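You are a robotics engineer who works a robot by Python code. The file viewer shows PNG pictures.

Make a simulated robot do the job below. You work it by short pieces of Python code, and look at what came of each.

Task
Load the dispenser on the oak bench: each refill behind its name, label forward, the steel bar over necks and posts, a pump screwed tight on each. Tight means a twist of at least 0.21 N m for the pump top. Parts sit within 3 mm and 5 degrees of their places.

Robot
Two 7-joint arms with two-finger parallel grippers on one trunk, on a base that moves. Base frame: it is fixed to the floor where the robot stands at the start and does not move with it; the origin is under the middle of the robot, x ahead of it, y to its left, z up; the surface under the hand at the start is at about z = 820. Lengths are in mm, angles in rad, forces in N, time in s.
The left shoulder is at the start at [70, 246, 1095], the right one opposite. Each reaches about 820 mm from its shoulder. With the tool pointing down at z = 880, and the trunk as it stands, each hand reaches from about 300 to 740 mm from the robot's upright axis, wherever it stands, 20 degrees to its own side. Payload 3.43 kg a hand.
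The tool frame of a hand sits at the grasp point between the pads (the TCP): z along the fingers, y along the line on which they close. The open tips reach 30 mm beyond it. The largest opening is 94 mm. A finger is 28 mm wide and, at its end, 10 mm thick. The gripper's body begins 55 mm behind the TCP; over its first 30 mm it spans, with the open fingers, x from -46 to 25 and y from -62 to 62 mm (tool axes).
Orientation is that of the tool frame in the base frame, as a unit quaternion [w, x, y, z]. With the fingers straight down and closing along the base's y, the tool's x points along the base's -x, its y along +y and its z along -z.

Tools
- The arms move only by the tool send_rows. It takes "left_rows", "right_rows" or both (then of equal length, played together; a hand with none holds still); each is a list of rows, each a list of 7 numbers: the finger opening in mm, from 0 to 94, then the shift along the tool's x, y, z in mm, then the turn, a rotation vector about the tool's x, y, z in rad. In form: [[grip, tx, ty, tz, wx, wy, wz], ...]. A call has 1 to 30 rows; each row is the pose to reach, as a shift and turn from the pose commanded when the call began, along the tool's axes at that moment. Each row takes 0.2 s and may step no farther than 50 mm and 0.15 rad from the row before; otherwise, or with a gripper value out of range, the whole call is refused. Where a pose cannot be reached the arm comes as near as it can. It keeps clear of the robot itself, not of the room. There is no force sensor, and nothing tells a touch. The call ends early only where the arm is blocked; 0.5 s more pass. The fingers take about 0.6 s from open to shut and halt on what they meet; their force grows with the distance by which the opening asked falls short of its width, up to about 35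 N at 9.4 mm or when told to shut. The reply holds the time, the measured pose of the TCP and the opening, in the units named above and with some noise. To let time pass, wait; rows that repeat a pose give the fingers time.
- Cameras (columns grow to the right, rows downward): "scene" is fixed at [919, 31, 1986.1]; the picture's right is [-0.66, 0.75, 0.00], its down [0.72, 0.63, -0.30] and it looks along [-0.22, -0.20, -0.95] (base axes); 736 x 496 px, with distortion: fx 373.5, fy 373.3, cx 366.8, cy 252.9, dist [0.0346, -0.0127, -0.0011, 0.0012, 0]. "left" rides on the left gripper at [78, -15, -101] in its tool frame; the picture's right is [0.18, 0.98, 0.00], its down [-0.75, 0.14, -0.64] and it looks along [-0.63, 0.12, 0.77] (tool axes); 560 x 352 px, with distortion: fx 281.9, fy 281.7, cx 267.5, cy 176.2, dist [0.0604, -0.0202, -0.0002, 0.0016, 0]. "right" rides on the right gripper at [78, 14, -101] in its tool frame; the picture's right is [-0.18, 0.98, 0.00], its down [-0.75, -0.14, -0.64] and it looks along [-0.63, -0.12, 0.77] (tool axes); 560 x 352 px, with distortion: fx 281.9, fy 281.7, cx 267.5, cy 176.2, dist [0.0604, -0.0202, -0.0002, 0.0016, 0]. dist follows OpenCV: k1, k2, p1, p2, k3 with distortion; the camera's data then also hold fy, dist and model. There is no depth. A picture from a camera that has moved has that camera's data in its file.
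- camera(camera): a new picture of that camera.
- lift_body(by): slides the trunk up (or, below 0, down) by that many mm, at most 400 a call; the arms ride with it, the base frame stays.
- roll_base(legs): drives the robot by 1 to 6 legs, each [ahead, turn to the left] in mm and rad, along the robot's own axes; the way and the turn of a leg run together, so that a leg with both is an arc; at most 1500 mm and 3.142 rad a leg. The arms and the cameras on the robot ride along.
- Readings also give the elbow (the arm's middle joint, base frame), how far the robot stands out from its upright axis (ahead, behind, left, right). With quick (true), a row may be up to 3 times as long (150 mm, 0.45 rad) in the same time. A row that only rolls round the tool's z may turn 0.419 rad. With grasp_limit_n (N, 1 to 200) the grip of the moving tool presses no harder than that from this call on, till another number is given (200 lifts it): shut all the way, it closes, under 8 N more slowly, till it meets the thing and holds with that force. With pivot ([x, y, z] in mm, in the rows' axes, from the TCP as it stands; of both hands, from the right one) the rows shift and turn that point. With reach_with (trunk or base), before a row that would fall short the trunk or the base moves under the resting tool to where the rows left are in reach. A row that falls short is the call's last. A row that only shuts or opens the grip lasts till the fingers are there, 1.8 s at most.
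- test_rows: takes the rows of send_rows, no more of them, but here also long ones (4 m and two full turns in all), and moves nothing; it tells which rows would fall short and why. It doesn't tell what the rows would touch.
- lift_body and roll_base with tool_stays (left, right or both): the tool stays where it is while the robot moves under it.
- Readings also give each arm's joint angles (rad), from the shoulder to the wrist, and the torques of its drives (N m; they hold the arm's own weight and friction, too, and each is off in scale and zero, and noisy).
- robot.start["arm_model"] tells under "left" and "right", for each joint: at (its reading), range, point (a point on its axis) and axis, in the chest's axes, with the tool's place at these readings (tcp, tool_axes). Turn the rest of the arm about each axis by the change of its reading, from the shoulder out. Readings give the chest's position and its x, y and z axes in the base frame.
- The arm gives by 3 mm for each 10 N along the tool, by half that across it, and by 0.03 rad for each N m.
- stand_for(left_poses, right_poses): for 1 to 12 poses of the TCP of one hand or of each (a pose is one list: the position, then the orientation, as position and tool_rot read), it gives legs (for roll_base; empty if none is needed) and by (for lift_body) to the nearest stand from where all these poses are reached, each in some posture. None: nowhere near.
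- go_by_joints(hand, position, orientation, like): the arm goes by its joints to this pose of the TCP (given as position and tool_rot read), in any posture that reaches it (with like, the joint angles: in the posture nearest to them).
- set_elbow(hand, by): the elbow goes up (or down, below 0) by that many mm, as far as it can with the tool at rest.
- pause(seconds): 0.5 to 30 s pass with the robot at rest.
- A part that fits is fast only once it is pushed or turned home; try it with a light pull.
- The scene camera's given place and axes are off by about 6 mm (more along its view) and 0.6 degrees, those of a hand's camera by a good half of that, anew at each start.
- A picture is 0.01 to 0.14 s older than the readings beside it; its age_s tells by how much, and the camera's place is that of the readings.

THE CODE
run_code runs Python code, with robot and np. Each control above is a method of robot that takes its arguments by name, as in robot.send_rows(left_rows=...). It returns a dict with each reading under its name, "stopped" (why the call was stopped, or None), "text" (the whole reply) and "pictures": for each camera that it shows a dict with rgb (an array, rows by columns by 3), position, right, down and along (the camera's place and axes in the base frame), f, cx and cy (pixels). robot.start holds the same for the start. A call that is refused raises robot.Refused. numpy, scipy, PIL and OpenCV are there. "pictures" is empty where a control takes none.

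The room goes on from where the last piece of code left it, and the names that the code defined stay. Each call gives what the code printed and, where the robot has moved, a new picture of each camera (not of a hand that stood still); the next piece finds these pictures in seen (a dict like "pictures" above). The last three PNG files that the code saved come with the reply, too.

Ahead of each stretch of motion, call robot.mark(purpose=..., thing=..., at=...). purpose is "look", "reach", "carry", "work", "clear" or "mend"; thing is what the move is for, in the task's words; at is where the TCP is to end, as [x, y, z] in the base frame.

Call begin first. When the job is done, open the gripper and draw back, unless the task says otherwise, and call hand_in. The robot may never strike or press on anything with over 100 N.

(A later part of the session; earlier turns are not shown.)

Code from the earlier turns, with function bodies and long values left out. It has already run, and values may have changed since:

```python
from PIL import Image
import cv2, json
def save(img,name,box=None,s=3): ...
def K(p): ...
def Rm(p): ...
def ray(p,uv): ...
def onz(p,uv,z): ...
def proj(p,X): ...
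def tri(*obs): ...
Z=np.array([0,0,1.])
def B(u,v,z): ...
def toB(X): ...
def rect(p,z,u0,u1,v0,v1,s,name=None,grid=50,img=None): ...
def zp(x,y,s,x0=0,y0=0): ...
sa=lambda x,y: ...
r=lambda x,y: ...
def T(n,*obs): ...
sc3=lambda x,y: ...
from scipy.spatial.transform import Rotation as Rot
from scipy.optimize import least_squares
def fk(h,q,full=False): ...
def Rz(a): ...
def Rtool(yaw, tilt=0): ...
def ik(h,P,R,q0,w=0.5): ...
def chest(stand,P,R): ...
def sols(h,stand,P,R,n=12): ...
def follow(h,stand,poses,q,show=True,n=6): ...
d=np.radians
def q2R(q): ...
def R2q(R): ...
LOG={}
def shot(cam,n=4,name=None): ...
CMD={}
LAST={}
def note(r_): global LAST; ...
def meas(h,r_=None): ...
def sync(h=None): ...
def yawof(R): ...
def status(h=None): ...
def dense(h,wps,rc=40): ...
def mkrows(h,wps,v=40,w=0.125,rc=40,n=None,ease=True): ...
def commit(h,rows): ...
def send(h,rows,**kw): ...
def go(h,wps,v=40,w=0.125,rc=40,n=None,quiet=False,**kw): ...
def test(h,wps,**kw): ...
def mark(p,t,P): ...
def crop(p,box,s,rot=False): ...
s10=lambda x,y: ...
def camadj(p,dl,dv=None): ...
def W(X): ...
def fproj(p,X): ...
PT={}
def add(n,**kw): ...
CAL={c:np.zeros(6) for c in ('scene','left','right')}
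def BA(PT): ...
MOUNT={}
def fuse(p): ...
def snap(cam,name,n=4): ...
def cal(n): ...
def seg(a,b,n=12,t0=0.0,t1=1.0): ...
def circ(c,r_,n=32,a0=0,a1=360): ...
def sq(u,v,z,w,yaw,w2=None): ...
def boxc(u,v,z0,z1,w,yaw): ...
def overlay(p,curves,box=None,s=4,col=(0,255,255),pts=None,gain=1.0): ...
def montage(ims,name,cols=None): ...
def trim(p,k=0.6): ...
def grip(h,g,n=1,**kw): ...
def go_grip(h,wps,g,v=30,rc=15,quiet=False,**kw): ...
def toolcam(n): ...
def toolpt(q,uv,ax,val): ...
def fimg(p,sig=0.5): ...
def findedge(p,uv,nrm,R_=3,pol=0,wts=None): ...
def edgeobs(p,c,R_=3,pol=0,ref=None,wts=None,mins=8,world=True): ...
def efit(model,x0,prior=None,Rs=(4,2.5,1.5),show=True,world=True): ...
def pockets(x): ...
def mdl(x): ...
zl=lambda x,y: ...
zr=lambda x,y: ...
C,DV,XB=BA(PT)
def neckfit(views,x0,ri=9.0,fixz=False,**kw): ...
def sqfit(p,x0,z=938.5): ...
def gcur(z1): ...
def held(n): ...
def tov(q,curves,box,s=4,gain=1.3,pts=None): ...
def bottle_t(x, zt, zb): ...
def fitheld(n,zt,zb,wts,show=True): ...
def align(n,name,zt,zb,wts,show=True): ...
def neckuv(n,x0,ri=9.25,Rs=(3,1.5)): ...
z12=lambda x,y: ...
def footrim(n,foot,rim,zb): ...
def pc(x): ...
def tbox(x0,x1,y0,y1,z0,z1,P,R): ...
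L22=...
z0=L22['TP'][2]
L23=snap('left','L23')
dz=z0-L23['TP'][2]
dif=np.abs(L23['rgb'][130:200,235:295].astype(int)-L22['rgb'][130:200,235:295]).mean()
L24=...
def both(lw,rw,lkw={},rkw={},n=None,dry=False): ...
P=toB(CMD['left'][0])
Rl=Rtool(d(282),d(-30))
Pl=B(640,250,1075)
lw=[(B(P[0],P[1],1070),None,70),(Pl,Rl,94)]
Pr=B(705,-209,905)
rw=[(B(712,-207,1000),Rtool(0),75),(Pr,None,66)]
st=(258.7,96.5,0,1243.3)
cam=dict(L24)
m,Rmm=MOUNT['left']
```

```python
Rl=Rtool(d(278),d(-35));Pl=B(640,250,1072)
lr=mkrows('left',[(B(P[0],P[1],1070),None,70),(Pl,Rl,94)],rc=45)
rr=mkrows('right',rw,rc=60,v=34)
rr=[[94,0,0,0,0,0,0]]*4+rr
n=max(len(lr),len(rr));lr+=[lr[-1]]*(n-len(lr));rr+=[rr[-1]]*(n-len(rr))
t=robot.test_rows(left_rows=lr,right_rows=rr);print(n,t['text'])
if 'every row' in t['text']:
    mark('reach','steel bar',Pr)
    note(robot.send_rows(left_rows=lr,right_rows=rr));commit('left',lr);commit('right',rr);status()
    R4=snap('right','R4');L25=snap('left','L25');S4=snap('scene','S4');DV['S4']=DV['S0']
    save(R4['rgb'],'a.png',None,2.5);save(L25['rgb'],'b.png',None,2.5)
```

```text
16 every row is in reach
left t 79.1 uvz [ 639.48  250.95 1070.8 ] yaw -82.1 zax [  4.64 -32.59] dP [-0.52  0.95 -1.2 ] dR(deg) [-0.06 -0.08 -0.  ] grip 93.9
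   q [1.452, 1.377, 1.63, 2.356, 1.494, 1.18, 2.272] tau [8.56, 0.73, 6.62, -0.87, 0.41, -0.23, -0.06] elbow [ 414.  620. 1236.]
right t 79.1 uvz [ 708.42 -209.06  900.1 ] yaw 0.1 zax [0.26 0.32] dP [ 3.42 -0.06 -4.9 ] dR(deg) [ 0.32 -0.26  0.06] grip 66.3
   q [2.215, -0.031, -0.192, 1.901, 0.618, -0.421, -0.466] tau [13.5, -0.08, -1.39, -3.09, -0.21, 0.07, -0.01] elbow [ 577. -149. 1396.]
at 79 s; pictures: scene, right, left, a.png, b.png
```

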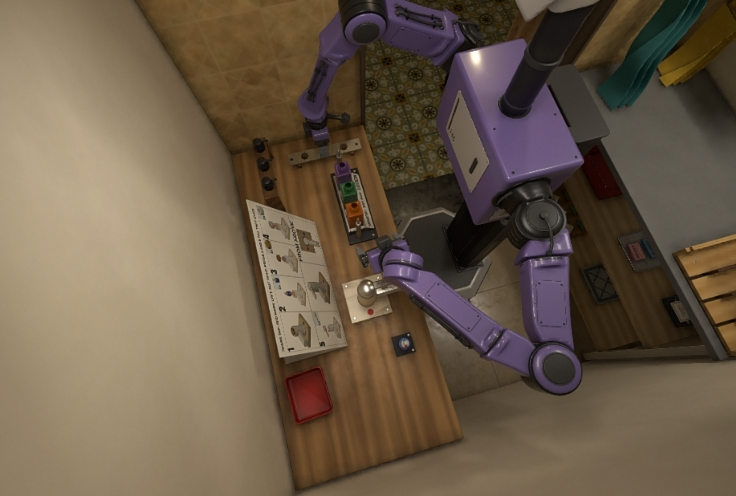

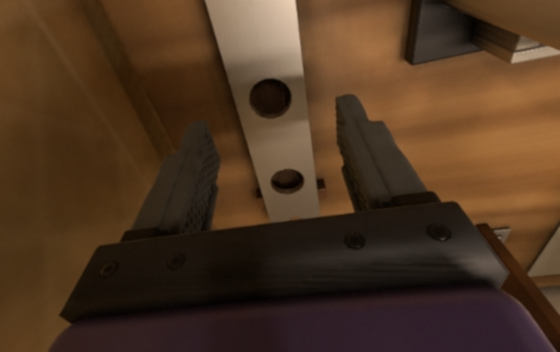

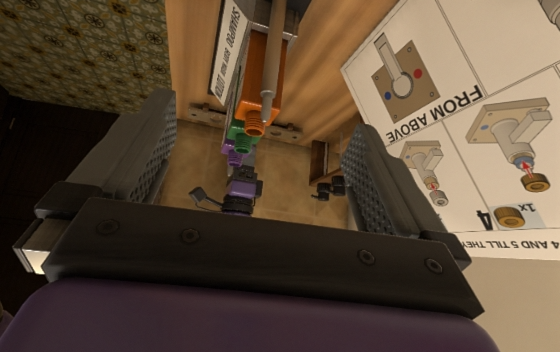

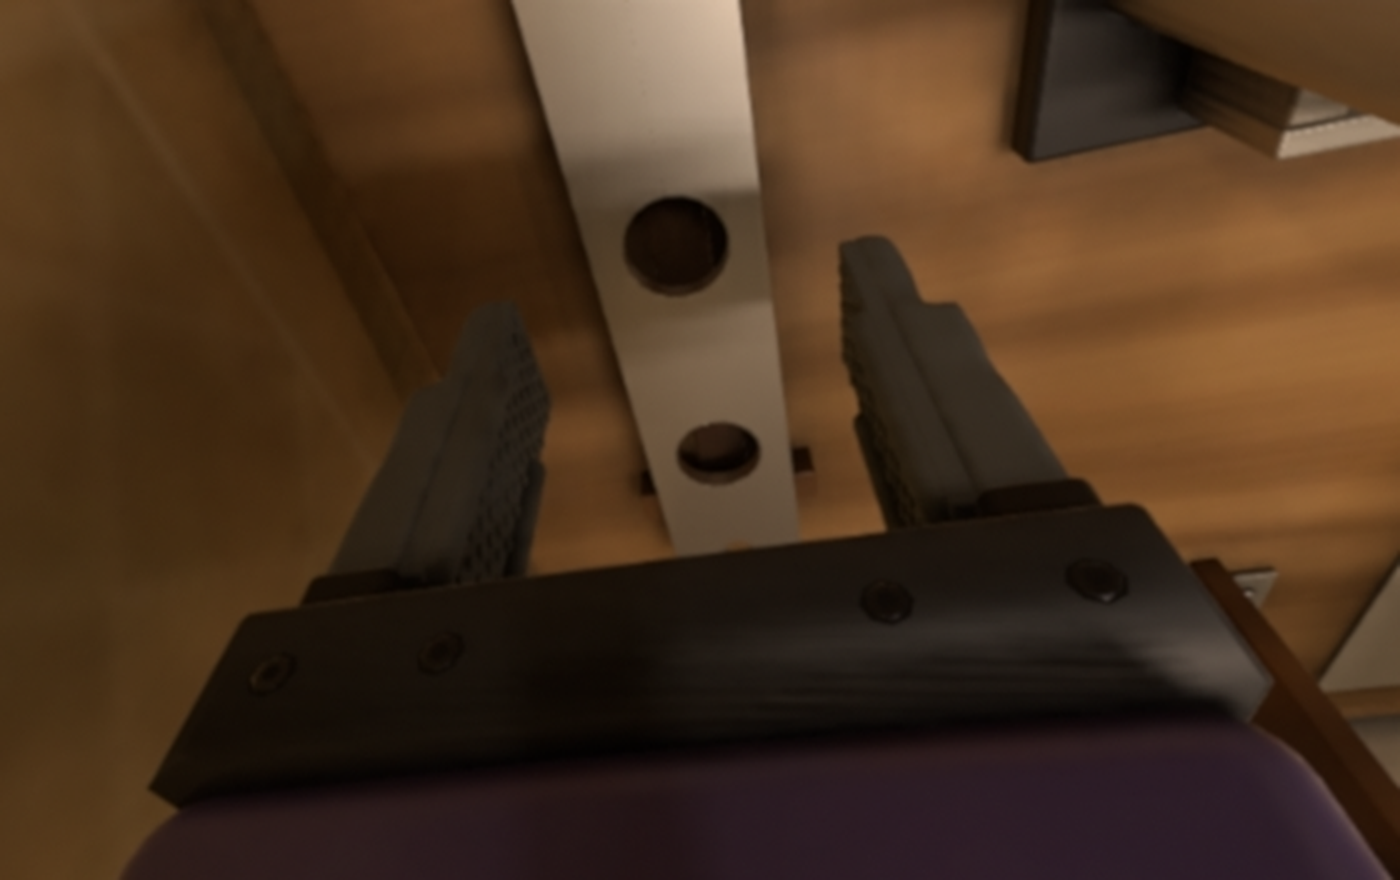

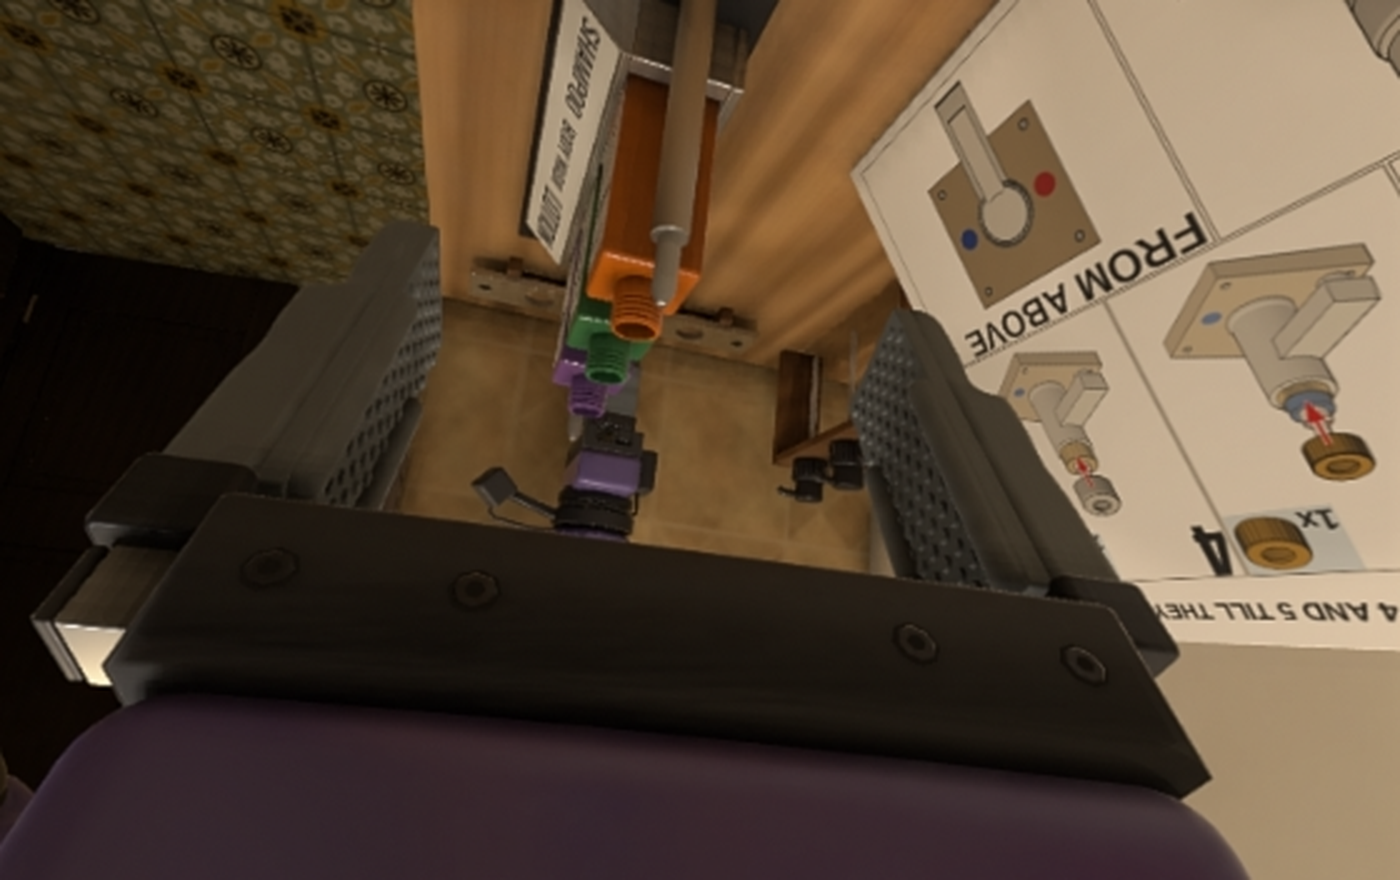

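```python
def holeuv(n,x0,r0,Rs=(4,2,1.5),a0=0,a1=347,pol=1):
    p=cal(n)
    x=efit(lambda x:[(p,circ((x[0],x[1],x0[2]),x[2],28,a0,a1),dict(pol=pol,ref=(x[0],x[1],x0[2]),mins=5))],[x0[0],x0[1],r0],prior=[10,10,1],Rs=Rs,show=False)[0]
    print(n,x);return tuple(fproj(p,W([x[0],x[1],x0[2]])))
add('barh2',R4=holeuv('R4',[705,-211,833.5],13),R0=holeuv('R0',[705,-211,833.5],13),S0=holeuv('S0',[705,-211,833.5],12,(1.5,1.5)))
add('barh3',R4=holeuv('R4',[775,-210.5,833.5],13))
add('postLtip',L25=r(661,303));add('screwR',L22=r(524,233));add('cardBR',L25=r(851,173),L17=r(316,111))
add('postRtip',L22=r(622,503))
add('plateBR',R4=r(1033,160),S0=sa(663,386),R0=r(629,284))
add('rackscrew',L22=r(1295,119),L3=r(507,228),R3=r(940,146),R0=r(668,517))
C,DV_,XB=BA(PT);CAL.update(C);DV.update(DV_)
for n in ('S1','S2','S3','S4'): DV[n]=DV['S0']
```

```text
R4 [ 705.97 -209.6    13.26]
R0 [ 705.3  -210.36   12.73]
S0 [ 704.75 -211.16   12.57]
R4 [ 776.74 -208.98   13.15]
scene [ 1.25  1.8  -5.25 -2.52  2.32 -7.89] sd [3.1  3.09 1.99 2.57 2.67 1.46]
left [ 1.99  1.05 -4.5  -1.93  0.89 -4.6 ] sd [0.47 1.1  1.24 1.24 1.14 1.03]
right [-2.93  0.1  -4.43 -5.22 -0.37  3.54] sd [0.74 1.16 1.29 1.65 1.31 1.19]
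rms 0.23186855941461879 []
postRtip [ 668.29 -107.41  984.8 ] [0.45 0.6  1.65]
postLtip [665.73 126.22 985.25] [0.46 0.47 1.43]
screwR [ 620.56 -112.16  831.86] [0.55 0.58 1.96]
screwL [617.91 130.77 832.46] [0.44 0.42 1.75]
barh4 [ 822.7  -209.92  836.85] [0.62 1.01 2.02]
barh3 [ 773.43 -209.23  840.16] [0.66 0.9  1.91]
barh0 [ 587.84 -211.16  838.41] [0.73 0.91 3.14]
cardTR [ 945.76   38.27 1084.26] [1.01 0.65 1.79]
cardBR [795.58  35.24 825.29] [0.55 0.48 1.48]
cardBL [787.09 454.1  824.48] [0.46 0.55 1.98]
tapBL [745.63 381.64 838.14] [1.   1.02 2.31]
tapFL [641.65 380.93 839.02] [0.72 0.46 2.12]
tapBR [746.65 278.45 839.29] [0.44 0.42 1.72]
tapFR [643.32 276.97 839.64] [0.88 0.64 1.88]
tapblue [694.61 283.1  839.66] [0.67 0.53 1.85]
cartscrewL [597.48 516.2  825.4 ] [0.56 0.51 1.8 ]
cartscrewR [599.89 470.46 826.78] [0.55 0.58 1.83]
cartBR [653.03 463.92 824.39] [0.55 0.51 2.  ]
cartBL [650.26 523.83 824.73] [0.68 1.38 3.54]
oneck [726.02 541.78 965.22] [0.42 0.41 1.72]
gneck [604.67 616.13 965.97] [0.45 0.5  1.74]
carttop [623.3  493.21 894.56] [0.65 0.5  1.93]
oneck2 [722.39 524.94 966.03] [1.21 0.52 2.9 ]
pneck [708.13 693.66 964.35] [1.1  0.76 1.99]
oneck3 [665.6   78.63 978.74] [0.67 0.95 1.92]
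barh2 [ 704.52 -209.92  839.  ] [0.92 0.95 2.72]
plateBR [ 703.7  -122.79  829.87] [0.93 0.51 2.11]
rackscrew [898.28 -15.41 827.5 ] [1.03 0.72 2.16]
L0 [ 0.05  0.1   0.34 -0.08 -0.43 -0.07]
L14 [ 0.06 -0.03 -0.01 -0.01 -0.02 -0.02]
L15 [-0.02 -0.46 -0.45 -0.4   0.29 -0.25]
L17 [ 0.43  0.18  0.23  0.23 -0.62  0.07]
L2 [-0.15 -0.26  0.14 -0.83  0.13 -0.22]
L22 [-0.09 -0.07  0.    0.03  0.26  0.25]
L25 [ 0.2   0.18 -0.31  0.47 -0.35  0.29]
L3 [ 0.1   0.12 -0.12  0.31  0.02 -0.11]
L4 [-0.41  0.45  0.1   0.75  0.69 -0.03]
L5 [ 0.09 -0.21 -0.09 -0.27 -0.26  0.63]
L6c [-0.02  0.04 -0.03  0.04 -0.03 -0.15]
L7 [ 0.11 -0.03  0.14  0.08 -0.3  -0.02]
L8 [-0.    0.   -0.06 -0.03 -0.03  0.01]
R0 [-0.25  0.58 -0.11  0.66  0.11  0.27]
R1 [ 0.6   0.26  0.11  0.32 -0.92 -0.33]
R2 [-0.43 -0.39  0.14 -0.23  0.33  0.47]
R3 [-0.17 -0.3  -0.07 -0.43  0.44 -0.46]
R4 [-0.05 -0.14  0.02 -0.06  0.02 -0.13]
S0 [0. 0. 0. 0. 0. 0.]
at 79 s; pictures: none, as the robot has not moved
```

```python
def tipcrop(n,cx,cy,s=14,h=14):
    box=(int(cx-h),int(cy-h),int(cx+h),int(cy+h));im=np.array(crop(LOG[n],box,s));im=(255*(im/255.)**(1/1.6)).astype('u1')
    for k in range(0,2*h,4):
        cv2.putText(im,str(box[0]+k),(k*s-4,10),0,0.35,(255,255,0),1);cv2.putText(im,str(box[1]+k),(0,k*s+s//2+3),0,0.35,(255,255,0),1)
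        for j in range(0,2*h,4): cv2.circle(im,(k*s+s//2,j*s+s//2),1,(0,255,255),-1)
    return Image.fromarray(im)
montage([tipcrop('R2',180,128),tipcrop('R2',365,94),tipcrop('R4',205,124),tipcrop('R4',337,98),tipcrop('L4',174,92),tipcrop('L4',358,126),tipcrop('L20',202,98),tipcrop('L20',334,122)],'a.png',4)
print([LOG[n].get('G') for n in ('R4','L20')])
```

```text
[66.3, 66.7]
at 79 s; pictures: a.png
```

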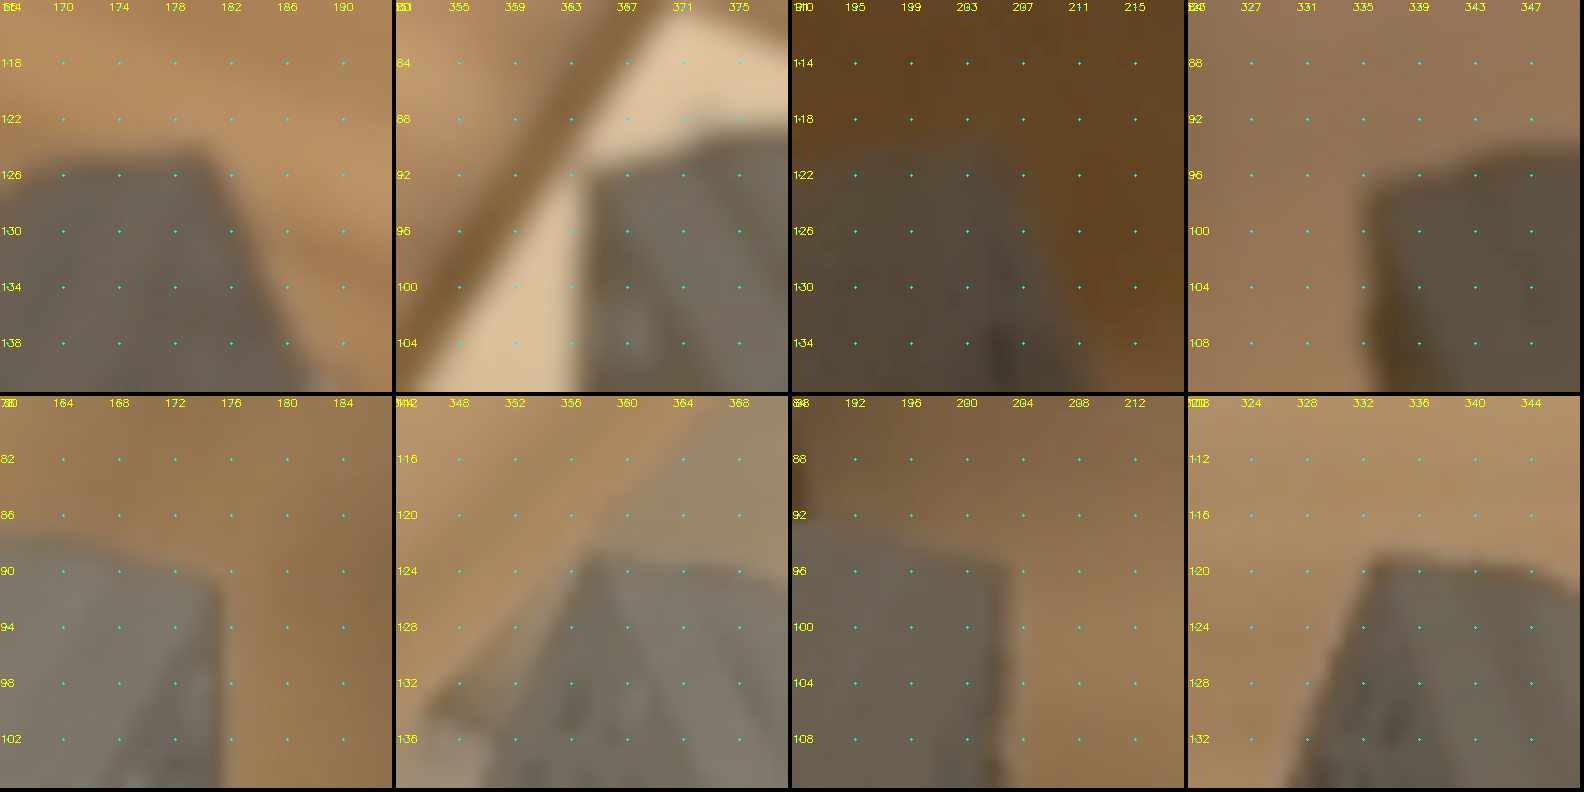

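```python
TIPS=[('right',94.1,-1,(180.6,124.0)),('right',94.1,1,(363.6,91.6)),('right',66.3,-1,(205.2,119.3)),('right',66.3,1,(335.0,96.8)),
      ('left',93.9,-1,(175.4,90.3)),('left',93.9,1,(357.0,122.5)),('left',66.7,-1,(203.2,95.4)),('left',66.7,1,(332.7,118.6))]
def nomcam(c):
    q={k:LOG['L0' if c=='left' else 'R0'][k] for k in('f','fy','cx','cy','dist')};q['position']=MOUNT[c][0];q['right'],q['down'],q['along']=MOUNT[c][1].T;return q
def BA(PT,show=True):
    names=list(PT);vs=sorted({v for n in names for v in PT[n]})
    X0=np.array([tri(*[(LOG[v],uv) for v,uv in PT[n].items()])[0] for n in names])
    cams=['scene','left','right'];nv=len(vs);NC={c:nomcam(c) for c in cams[1:]}
    def un(x): return {c:x[6*i:6*i+6] for i,c in enumerate(cams)},{v:x[21+6*i:27+6*i] for i,v in enumerate(vs)},x[21+6*nv:].reshape(-1,3)
    byv={v:([i for i,n in enumerate(names) if v in PT[n]],np.array([PT[n][v] for n in names if v in PT[n]],float)) for v in vs}
    def f(x,det=False):
        C,DV,X=un(x);res=[];lab=[]
        for v in vs:
            idx,uv=byv[v];res.append((fproj(camadj(LOG[v],C[LOG[v]['cam']],DV[v]),X[idx])-uv)/0.4);lab+=[(names[i],v) for i in idx]
        tc={c:camadj(NC[c],C[c]) for c in NC}
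        for c,g,s_,uv in TIPS: res.append([(fproj(tc[c],np.array([14+x[18],s_*(g/2+x[19]),30+x[20]]))-uv)/0.3]);lab.append(('tip',c))
        res=np.concatenate(res)
        if det: return lab,res*0.4
        pri=[x[18:21]/np.array([1,.5,.7]),C['scene']/np.array([5,5,8,8,8,8]),C['left']/np.array([2.5,2.5,3,4,4,4]),C['right']/np.array([2.5,2.5,3,4,4,4])]+[DV[v]/(np.array([.5,.5,.5,1,1,1]) if v[0]!='S' else 0.01) for v in vs]
        return np.concatenate([res.ravel()]+pri)
    s=least_squares(f,np.r_[np.zeros(21+6*nv),X0.ravel()],loss='soft_l1',f_scale=2)
    C,DV,X=un(s.x);sd=np.sqrt(np.diag(np.linalg.inv(s.jac.T@s.jac)))
    for i,c in enumerate(cams): print(c,C[c],'sd',sd[6*i:6*i+6])
    print('tip',s.x[18:21],[camadj(NC[c],C[c])['position'] for c in NC])
    lab,e=f(s.x,True);print('rms',np.sqrt((e**2).mean()),[(l,np.round(x,1)) for l,x in zip(lab,e) if np.abs(x).max()>0.8])
    if show:
        for i,n in enumerate(names): print(n,toB(X[i]),sd[21+6*nv+3*i:][:3])
    return C,DV,dict(zip(names,toB(X)))
def recal(show=True):
    global XB
    C,DV_,XB=BA(PT,show);CAL.update(C);DV.update(DV_)
    for n in LOG:
        if n[0]=='S': DV[n]=DV['S0']
recal()
def barm(x):
    u,v,z,yaw,w,rh,pitch,rp,pp,ln=x;Rr=Rz(d(yaw));c=np.array([u,v,z]);L=lambda a,b:c+Rr@np.array([a,b,0])
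    return dict(h1=L(-pitch,0),h2=c,h3=L(pitch,0),h0=L(-pp,0),h4=L(pp,0),L=L)
def barcur(x,t=0):
    m=barm(x);w=x[4];ln=x[9];L=m['L'];dz=np.array([0,0,-t])
    return [circ(m[k]+dz,x[5]) for k in('h1','h2','h3')]+[circ(m[k]+dz,x[7]) for k in('h0','h4')]+[seg(L(-ln/2,s*w/2)+dz,L(ln/2,s*w/2)+dz,40) for s in(1,-1)]+[seg(L(s*ln/2,-w/2)+dz,L(s*ln/2,w/2)+dz) for s in(1,-1)]
cs={n:cal(n) for n in('R0','R2','R3','R4','L3','L24','R1')}
def mb(x):
    m=barm(x);w=x[4];ln=x[9];L=m['L'];out=[]
    for n,hs in dict(R0=('h0','h1','h2'),R2=('h3','h4'),R3=('h4',),R4=('h2','h3'),L3=('h3','h4'),L24=('h1',),R1=('h4',)).items():
        for k in hs: out.append((cs[n],circ(m[k],x[7] if k in('h0','h4') else x[5],12 if k in('h0','h4') else 24,0,345),dict(pol=1,ref=m[k],mins=6)))
    for s in(1,-1): out.append((cs['R4'],seg(L(-50,s*w/2),L(60,s*w/2),16),dict(pol=-1,ref=m['h2'],mins=6)))
    out.append((cs['R3'],seg(L(ln/2,-15),L(ln/2,15),6),dict(pol=-1,ref=m['h3'])))
    return out
xb,obs=efit(mb,[705,-210,837,0.3,42,13,70,5,117,260],Rs=(3,2,1.5))
montage([overlay(cs['R4'],barcur(xb)+barcur(xb,5)[1:3],(200,0,340,225),4.5,gain=1.6),overlay(cs['L24'],barcur(xb)+barcur(xb,5)[:1],(185,165,325,225),6,gain=1.6)],'a.png')
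overlay(cal('L25'),barcur(xb),(180,95,310,150),11,gain=1.6).save('b.png')
```

```text
scene [ 1.2   1.33 -5.6  -2.72  2.46 -7.86] sd [3.08 3.07 1.66 2.55 2.66 1.42]
left [ 2.16  1.93 -5.24 -1.41  0.68 -4.3 ] sd [0.21 0.65 0.77 1.17 0.88 0.87]
right [-3.25 -0.67 -4.98 -7.01  0.25  3.77] sd [0.22 0.66 0.76 1.38 1.1  0.95]
tip [-0.36  0.72  0.05] [array([  79.33,  -13.5 , -105.12]), array([  80.61,   12.16, -104.01])]
rms 0.22909146674091457 []
postRtip [ 668.12 -107.69  985.04] [0.36 0.47 1.1 ]
postLtip [665.66 126.06 985.74] [0.43 0.37 0.95]
screwR [ 620.33 -112.23  832.06] [0.5  0.54 1.53]
screwL [617.79 130.71 833.28] [0.42 0.38 1.25]
barh4 [ 822.63 -209.89  837.31] [0.58 0.97 1.61]
barh3 [ 773.4  -209.37  840.19] [0.62 0.79 1.45]
barh0 [ 587.62 -211.28  838.63] [0.66 0.85 2.9 ]
cardTR [ 945.52   38.32 1084.82] [0.98 0.58 1.32]
cardBR [795.59  35.25 825.81] [0.51 0.44 1.09]
cardBL [787.03 454.02 825.65] [0.45 0.52 1.43]
tapBL [745.56 381.61 839.27] [0.99 1.01 1.87]
tapFL [641.55 380.89 840.04] [0.71 0.45 1.63]
tapBR [746.54 278.35 840.28] [0.43 0.4  1.11]
tapFR [643.14 276.96 840.36] [0.87 0.63 1.44]
tapblue [694.53 283.12 840.43] [0.66 0.51 1.38]
cartscrewL [597.4  516.13 826.31] [0.54 0.5  1.22]
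cartscrewR [599.83 470.43 827.63] [0.54 0.57 1.3 ]
cartBR [652.98 463.89 825.47] [0.54 0.5  1.47]
cartBL [650.21 523.78 825.73] [0.68 1.38 3.27]
oneck [725.96 541.68 966.36] [0.4  0.36 1.08]
gneck [604.57 616.07 967.01] [0.4  0.5  1.12]
carttop [623.26 493.17 895.64] [0.64 0.49 1.38]
oneck2 [722.33 524.8  967.11] [1.21 0.46 2.56]
pneck [707.95 693.43 965.51] [1.07 0.76 1.45]
oneck3 [665.44  78.8  979.77] [0.62 0.94 1.44]
barh2 [ 704.2  -210.04  839.17] [0.87 0.87 2.43]
plateBR [ 703.36 -122.89  830.11] [0.88 0.44 1.71]
rackscrew [898.33 -15.36 828.04] [1.   0.7  1.76]
fit [ 704.29 -210.06  839.35    0.54   44.06   12.97   69.79    5.06  117.04  262.29] n 265 med px 0.15
at 79 s; pictures: a.png, b.png
```

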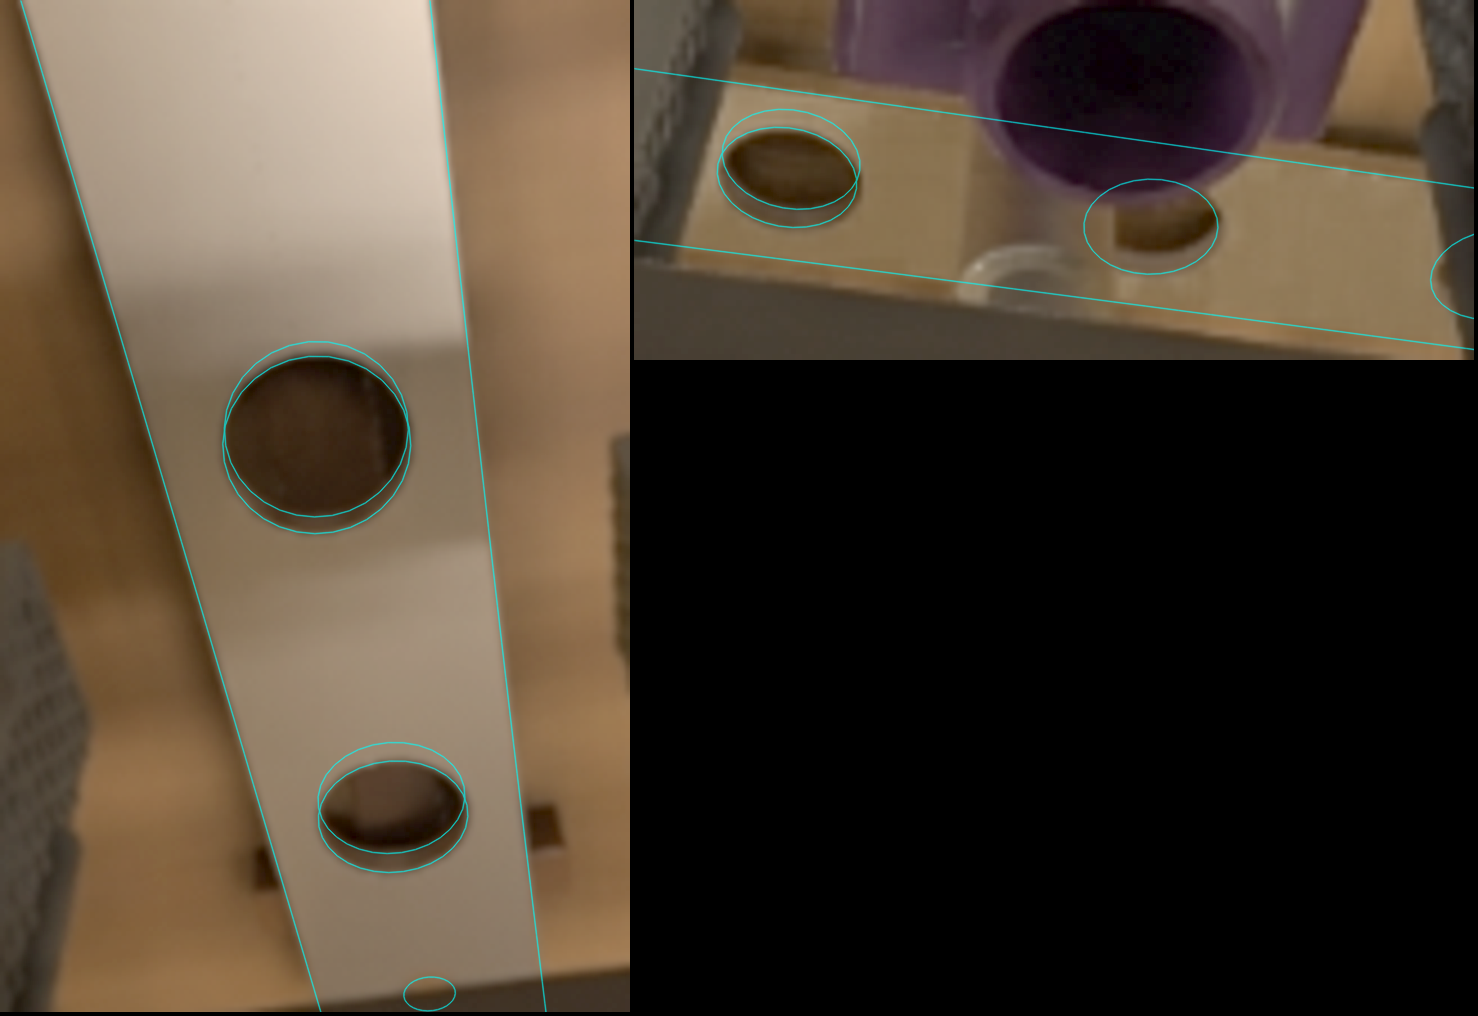

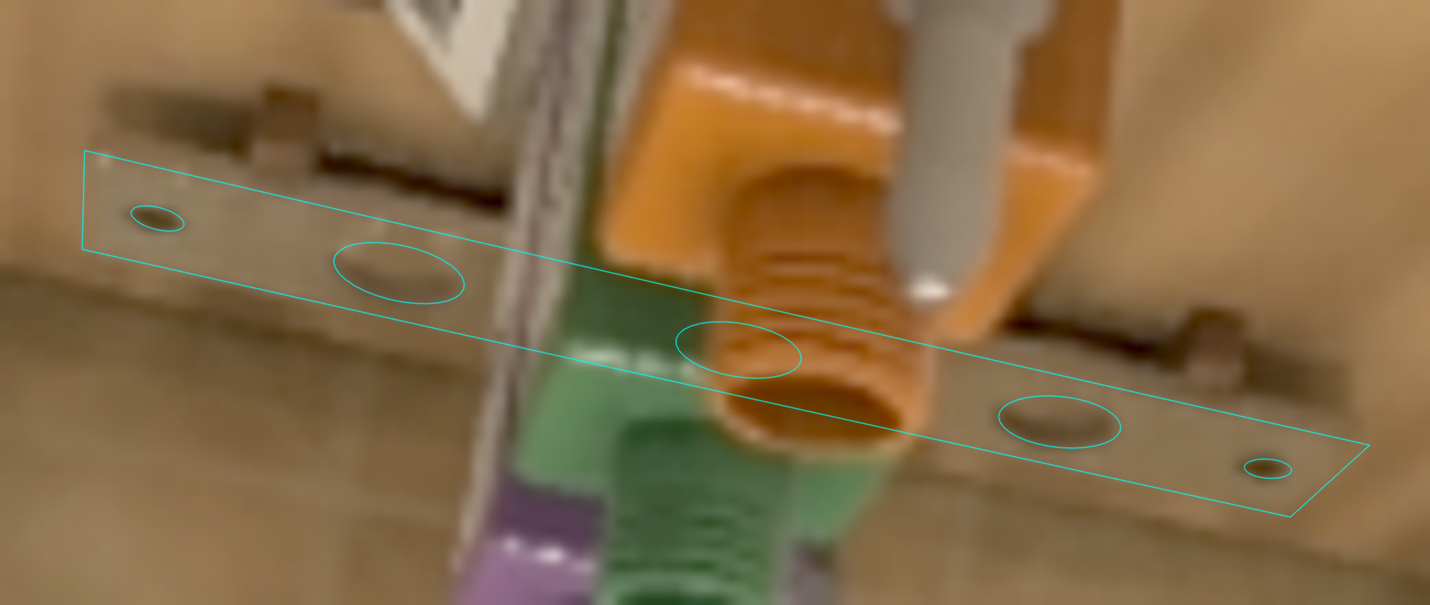

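```python
cL25=cal('L25');cS=cal('S4')
NK={}
for nm,v0,views in (('SHAMPOO',79,['L14','L25']),('BODY WASH',9.5,['L19','L25']),('LOTION',-60.3,['L24','L25'])):
    cs_=[cal(n) for n in views]
    x=efit(lambda x:[(p,circ(x[:3],x[3],28,0,347),dict(pol=1,ref=x[:3],mins=5)) for p in cs_]+[(cS,circ(x[:3],x[4],14,0,334),dict(pol=1,ref=x[:3],mins=5))],[666.5,v0,979,9.25,7.8],prior=[10,10,5,0.3,.5],Rs=(5,2,1.2))[0]
    NK[nm]=x[:3]
pL,pR=XB['postLtip'],XB['postRtip']
cur=[circ(c,9.25) for c in NK.values()]+[circ((c[0],c[1],z),r_) for c in(pL,pR) for z,r_ in((957,6.5),(980,4))]
montage([overlay(cL25,cur,(215,80,285,185),9,gain=1.5),overlay(cal('R1'),cur[3:],(15,55,85,110),9,gain=1.3)],'a.png')
print(NK,pL,pR,(pL+pR)/2,np.degrees(np.arctan2(pR[0]-pL[0],pL[1]-pR[1])))
```

```text
fit [664.93  79.11 979.     9.4    7.78] n 65 med px 0.18
fit [666.63  10.03 978.86   9.27   7.93] n 75 med px 0.16
fit [669.43 -60.52 979.3    9.28   7.77] n 66 med px 0.11
{'SHAMPOO': array([664.93,  79.11, 979.  ]), 'BODY WASH': array([666.63,  10.03, 978.86]), 'LOTION': array([669.43, -60.52, 979.3 ])} [665.66 126.06 985.74] [ 668.12 -107.69  985.04] [666.89   9.18 985.39] 0.602753866082858
at 79 s; pictures: a.png
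```

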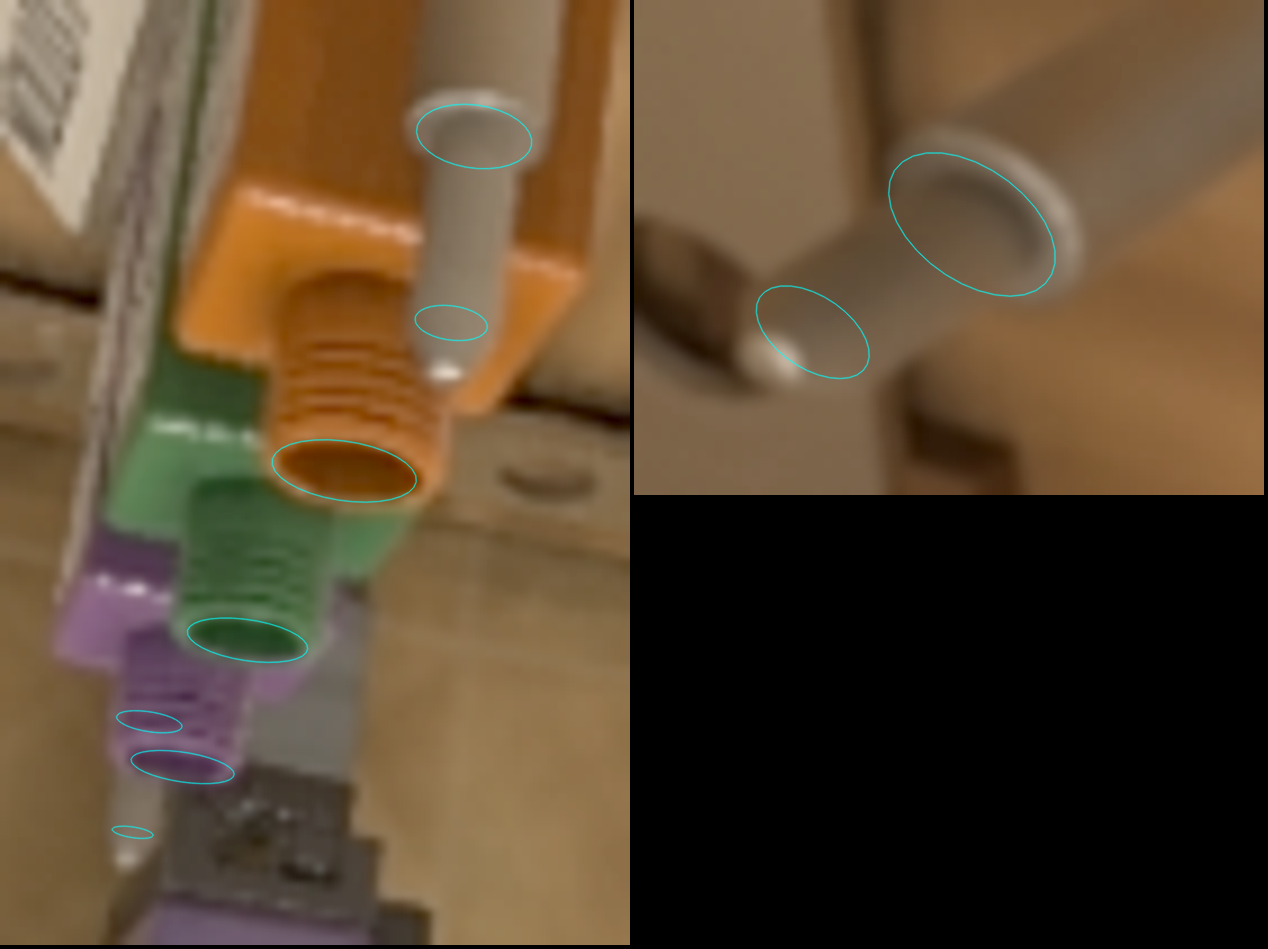

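```python
print(toB(R4['TP']))
trim(R4,0.9)
Pg=B(704.3,-210.1,862.3)
mark('reach','steel bar',Pg)
go('right',[(B(704.3,-210.1,880),Rtool(d(0.54)),60),(Pg,None,58)],v=16,rc=8)
R5=snap('right','R5');print(toB(R5['TP']))
cs['R5']=p5=camadj(R5,CAL['right'])
def mb1(y,p=None):
    x=np.array(xb);x[:4]=y;m=barm(x);w=x[4];L=m['L'];p=p or p5
    return [(p,circ(m[k],x[5],24,0,345),dict(pol=1,ref=m[k],mins=6)) for k in('h2',)]+[(p,seg(L(-55,s*w/2),L(-20,s*w/2),10),dict(pol=-1,ref=m['h2'],mins=6)) for s in(1,-1)]
y,obs=efit(mb1,xb[:4],prior=[5,5,5,2]);print('bar in tool',R5['TR'].T@(W(y[:3])-R5['TP']))
x=np.array(xb);x[:4]=y
overlay(p5,barcur(x)+barcur(x,5)[1:3],(170,0,380,240),4,gain=1.6).save('a.png')
```

```text
[ 707.77 -209.51  900.41]
right t 80.6 uvz [ 703.55 -210.93  863.1 ] yaw 0.5 zax [-0.19 -0.18] dP [-0.75 -0.83  0.8 ] dR(deg) [-0.18  0.19 -0.01] grip 58.5
   q [2.107, -0.002, -0.171, 1.854, 0.599, -0.344, -0.501] tau [14.19, -0.13, -1.49, -2.32, -0.15, -0.02, 0.03] elbow [ 595. -154. 1365.]
[ 703.51 -210.95  864.16]
fit [ 704.71 -210.44  840.1     0.63] n 48 med px 0.16
bar in tool [-1.27  0.59 24.05]
at 81 s; pictures: scene, right, a.png
```

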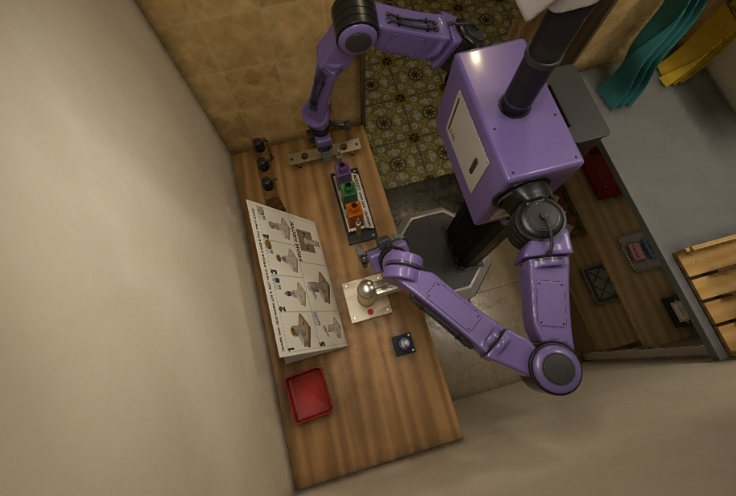

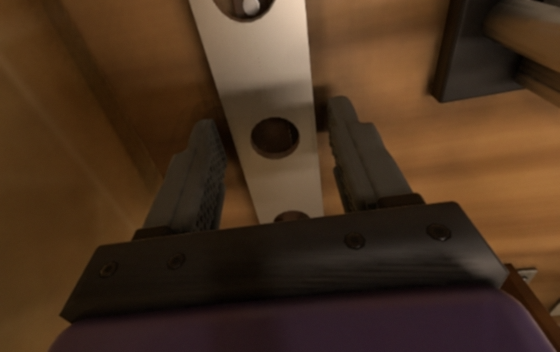

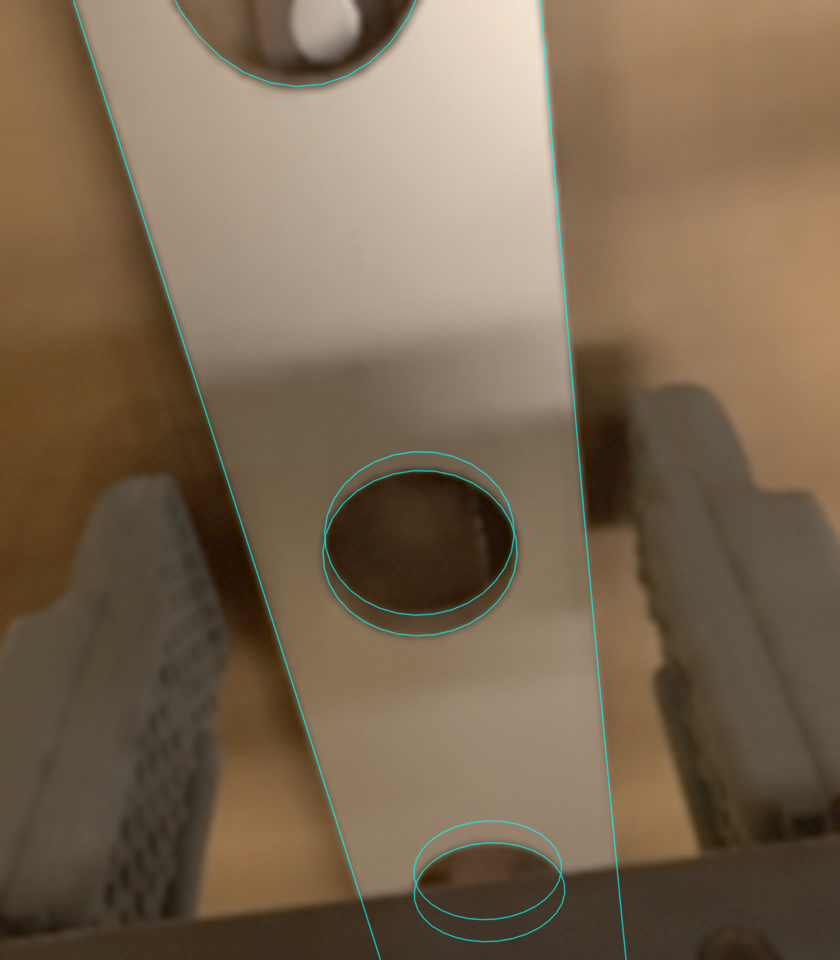

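```python
P=CMD['right'][0]
mark('reach','steel bar',B(704.5,-210.4,861.5))
go_grip('right',[(P+B(1.0,0.5,-2.7),None,54)],0,v=10)
R6=snap('right','R6');print(toB(R6['TP']))
if 42<LAST['right_grip_width']<47.5:
    mark('carry','steel bar',B(704.5,-210.4,885))
    go('right',[(CMD['right'][0]+24*Z,None)],v=12)
    R7=snap('right','R7');print(toB(R7['TP']))
    montage([crop(R6,(170,0,380,240),3.5),crop(R7,(170,0,380,240),3.5)],'a.png')
```

```text
right t 81.6 uvz [ 702.63 -211.53  863.3 ] yaw 0.5 zax [-0.3  -0.21] dP [-2.67 -1.93  3.7 ] dR(deg) [-0.21  0.3  -0.01] grip 43.6
   q [2.101, 0.0, -0.171, 1.847, 0.597, -0.347, -0.499] tau [13.31, -0.37, -1.42, -3.01, -0.11, 0.17, 0.05] elbow [ 592. -159. 1363.]
[ 702.46 -211.24  863.19]
right t 82.9 uvz [ 703.91 -210.93  886.5 ] yaw 0.5 zax [-0.3  -0.21] dP [-1.39 -1.33  2.9 ] dR(deg) [-0.21  0.3  -0.01] grip 43.6
   q [2.175, -0.019, -0.18, 1.892, 0.597, -0.384, -0.476] tau [14.61, -0.73, -1.57, -2.62, -0.13, -0.05, 0.05] elbow [ 586. -148. 1384.]
[ 703.49 -210.08  886.14]
at 83 s; pictures: scene, right, a.png
```

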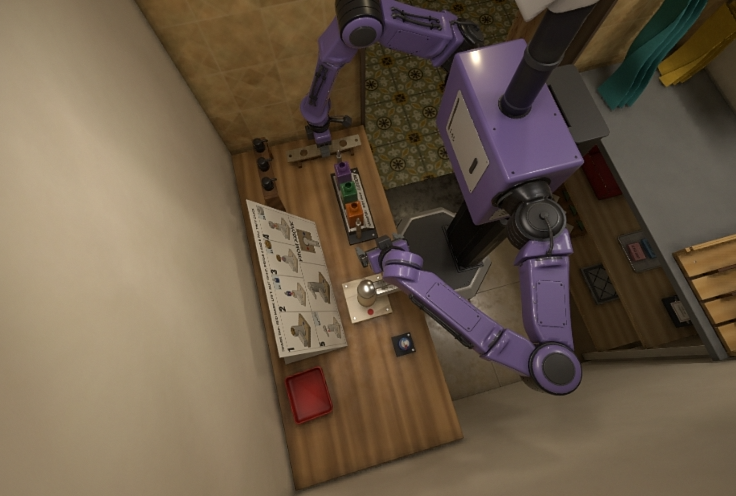

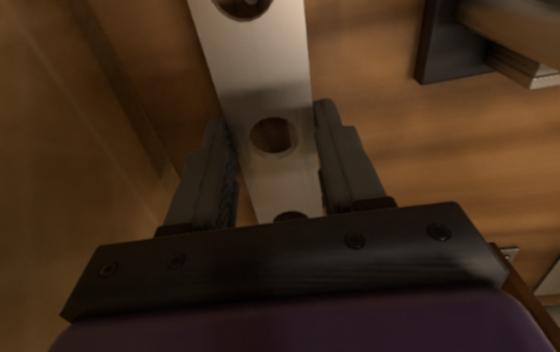

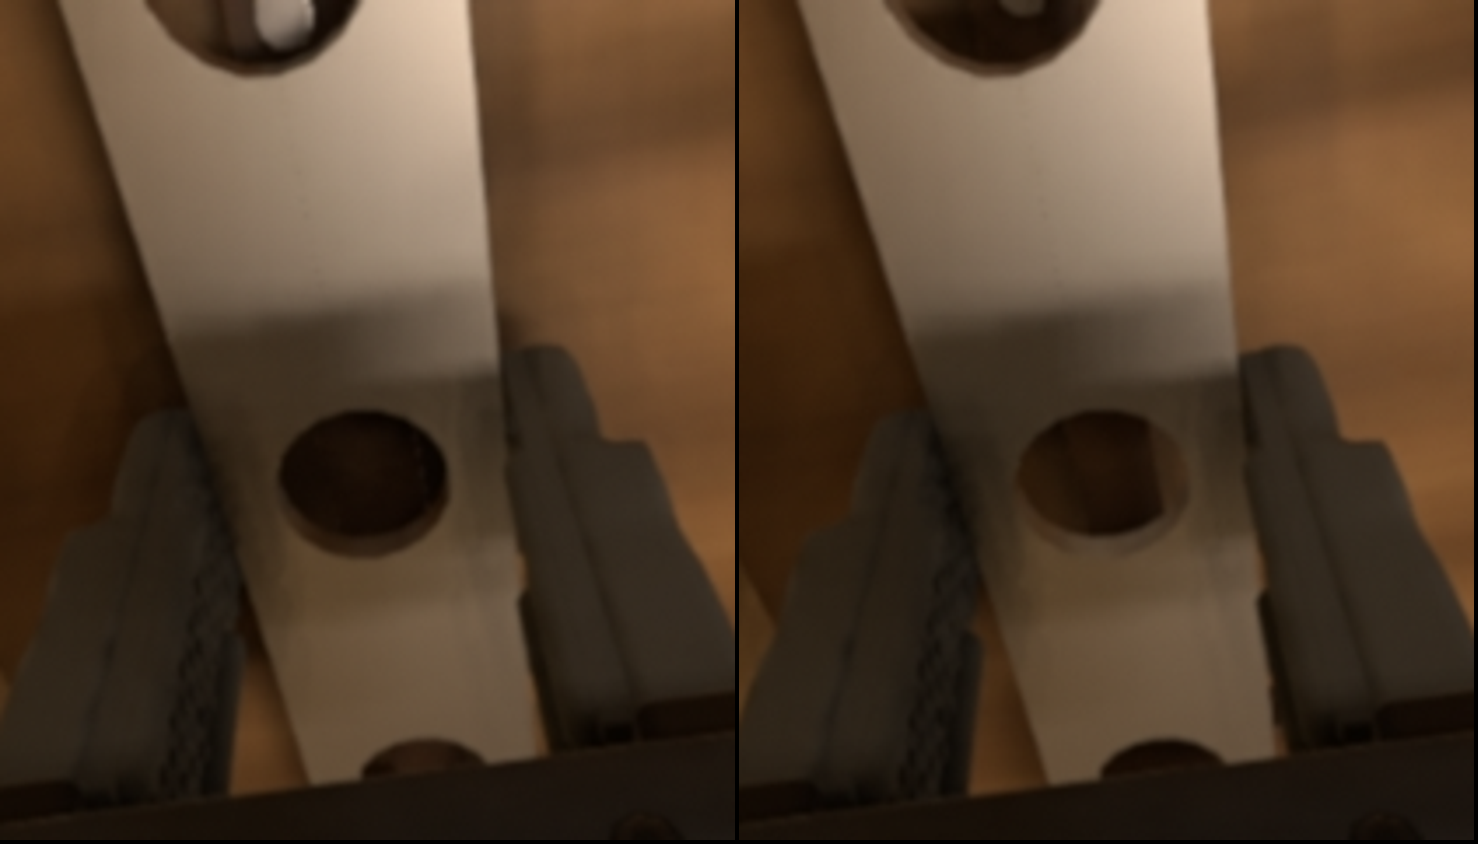

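```python
def heldR(n):
    q=camadj(nomcam('right'),CAL['right']);q['rgb']=LOG[n]['rgb'];return q
def bar_t(y):
    Rr=Rot.from_rotvec(np.radians([y[5],y[4],y[3]])).as_matrix();c=np.array(y[:3])
    return lambda pts:c+np.array(pts,float)@Rr.T
def bar_tc(y,t=0):
    L=bar_t(y)
    return [L(circ((k,0,t),r_)) for k,r_ in((0,13),(70,13),(-70,13),(117,5.2),(-117,5.2))]+[L(seg((-131,s*22,t),(131,s*22,t),40)) for s in(1,-1)]+[L(seg((s*131,-22,t),(s*131,22,t))) for s in(1,-1)]
def fitbar(n,y0,show=True):
    q=heldR(n)
    def m(y):
        L=bar_t(y)
        return [(q,L(circ((0,0,0),13,24,0,345)),dict(ref=L((0,0,0)),mins=4,pol=1)),(q,L(circ((69.9,0,0),13,14,125,235)),dict(ref=L((70,0,0)),mins=4,pol=1)),(q,L(circ((-69.9,0,0),13,8,-40,40)),dict(ref=L((-70,0,0)),mins=4,pol=1))]+[(q,L(seg((20,s*22,0),(60,s*22,0),12)),dict(ref=L((40,0,0)),mins=6)) for s in(1,-1)]+[(q,L(seg((-35,s*22,0),(-55,s*22,0),6)),dict(ref=L((-40,0,0)),mins=6)) for s in(1,-1)]
    return efit(m,y0,prior=[5,5,5,2,1,0.3],Rs=(3,2,1.5),world=False,show=show)[0]
yb=fitbar('R6',[-1.5,0,23.5,0,0,0]);yb7=fitbar('R7',yb)
tov(heldR('R7'),bar_tc(yb7),(170,0,380,240),4,1.6).save('a.png')
trim(R7,0.8)
DC=np.array([666.9,9.2]);YD=0.6
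Rt=Rtool(d(-90+YD));Pt=B(DC[0],DC[1],1019)-Rt@np.array([yb7[0],yb7[1],0])
wps=[(B(703.5,-210,1040),Rtool(d(-3))),(Pt+21*Z,Rt),(Pt,None)]
print(toB(Pt));test('right',wps,rc=[40,15],v=28,w=0.11)
```

```text
fit [-1.24  0.02 23.76  0.01 -0.15  0.08] n 83 med px 0.10
fit [-1.28  0.03 23.76 -0.02 -0.24  0.12] n 82 med px 0.12
[ 666.86   10.48 1019.  ]
21 rows: every row is in reach
at 83 s; pictures: scene, a.png
```

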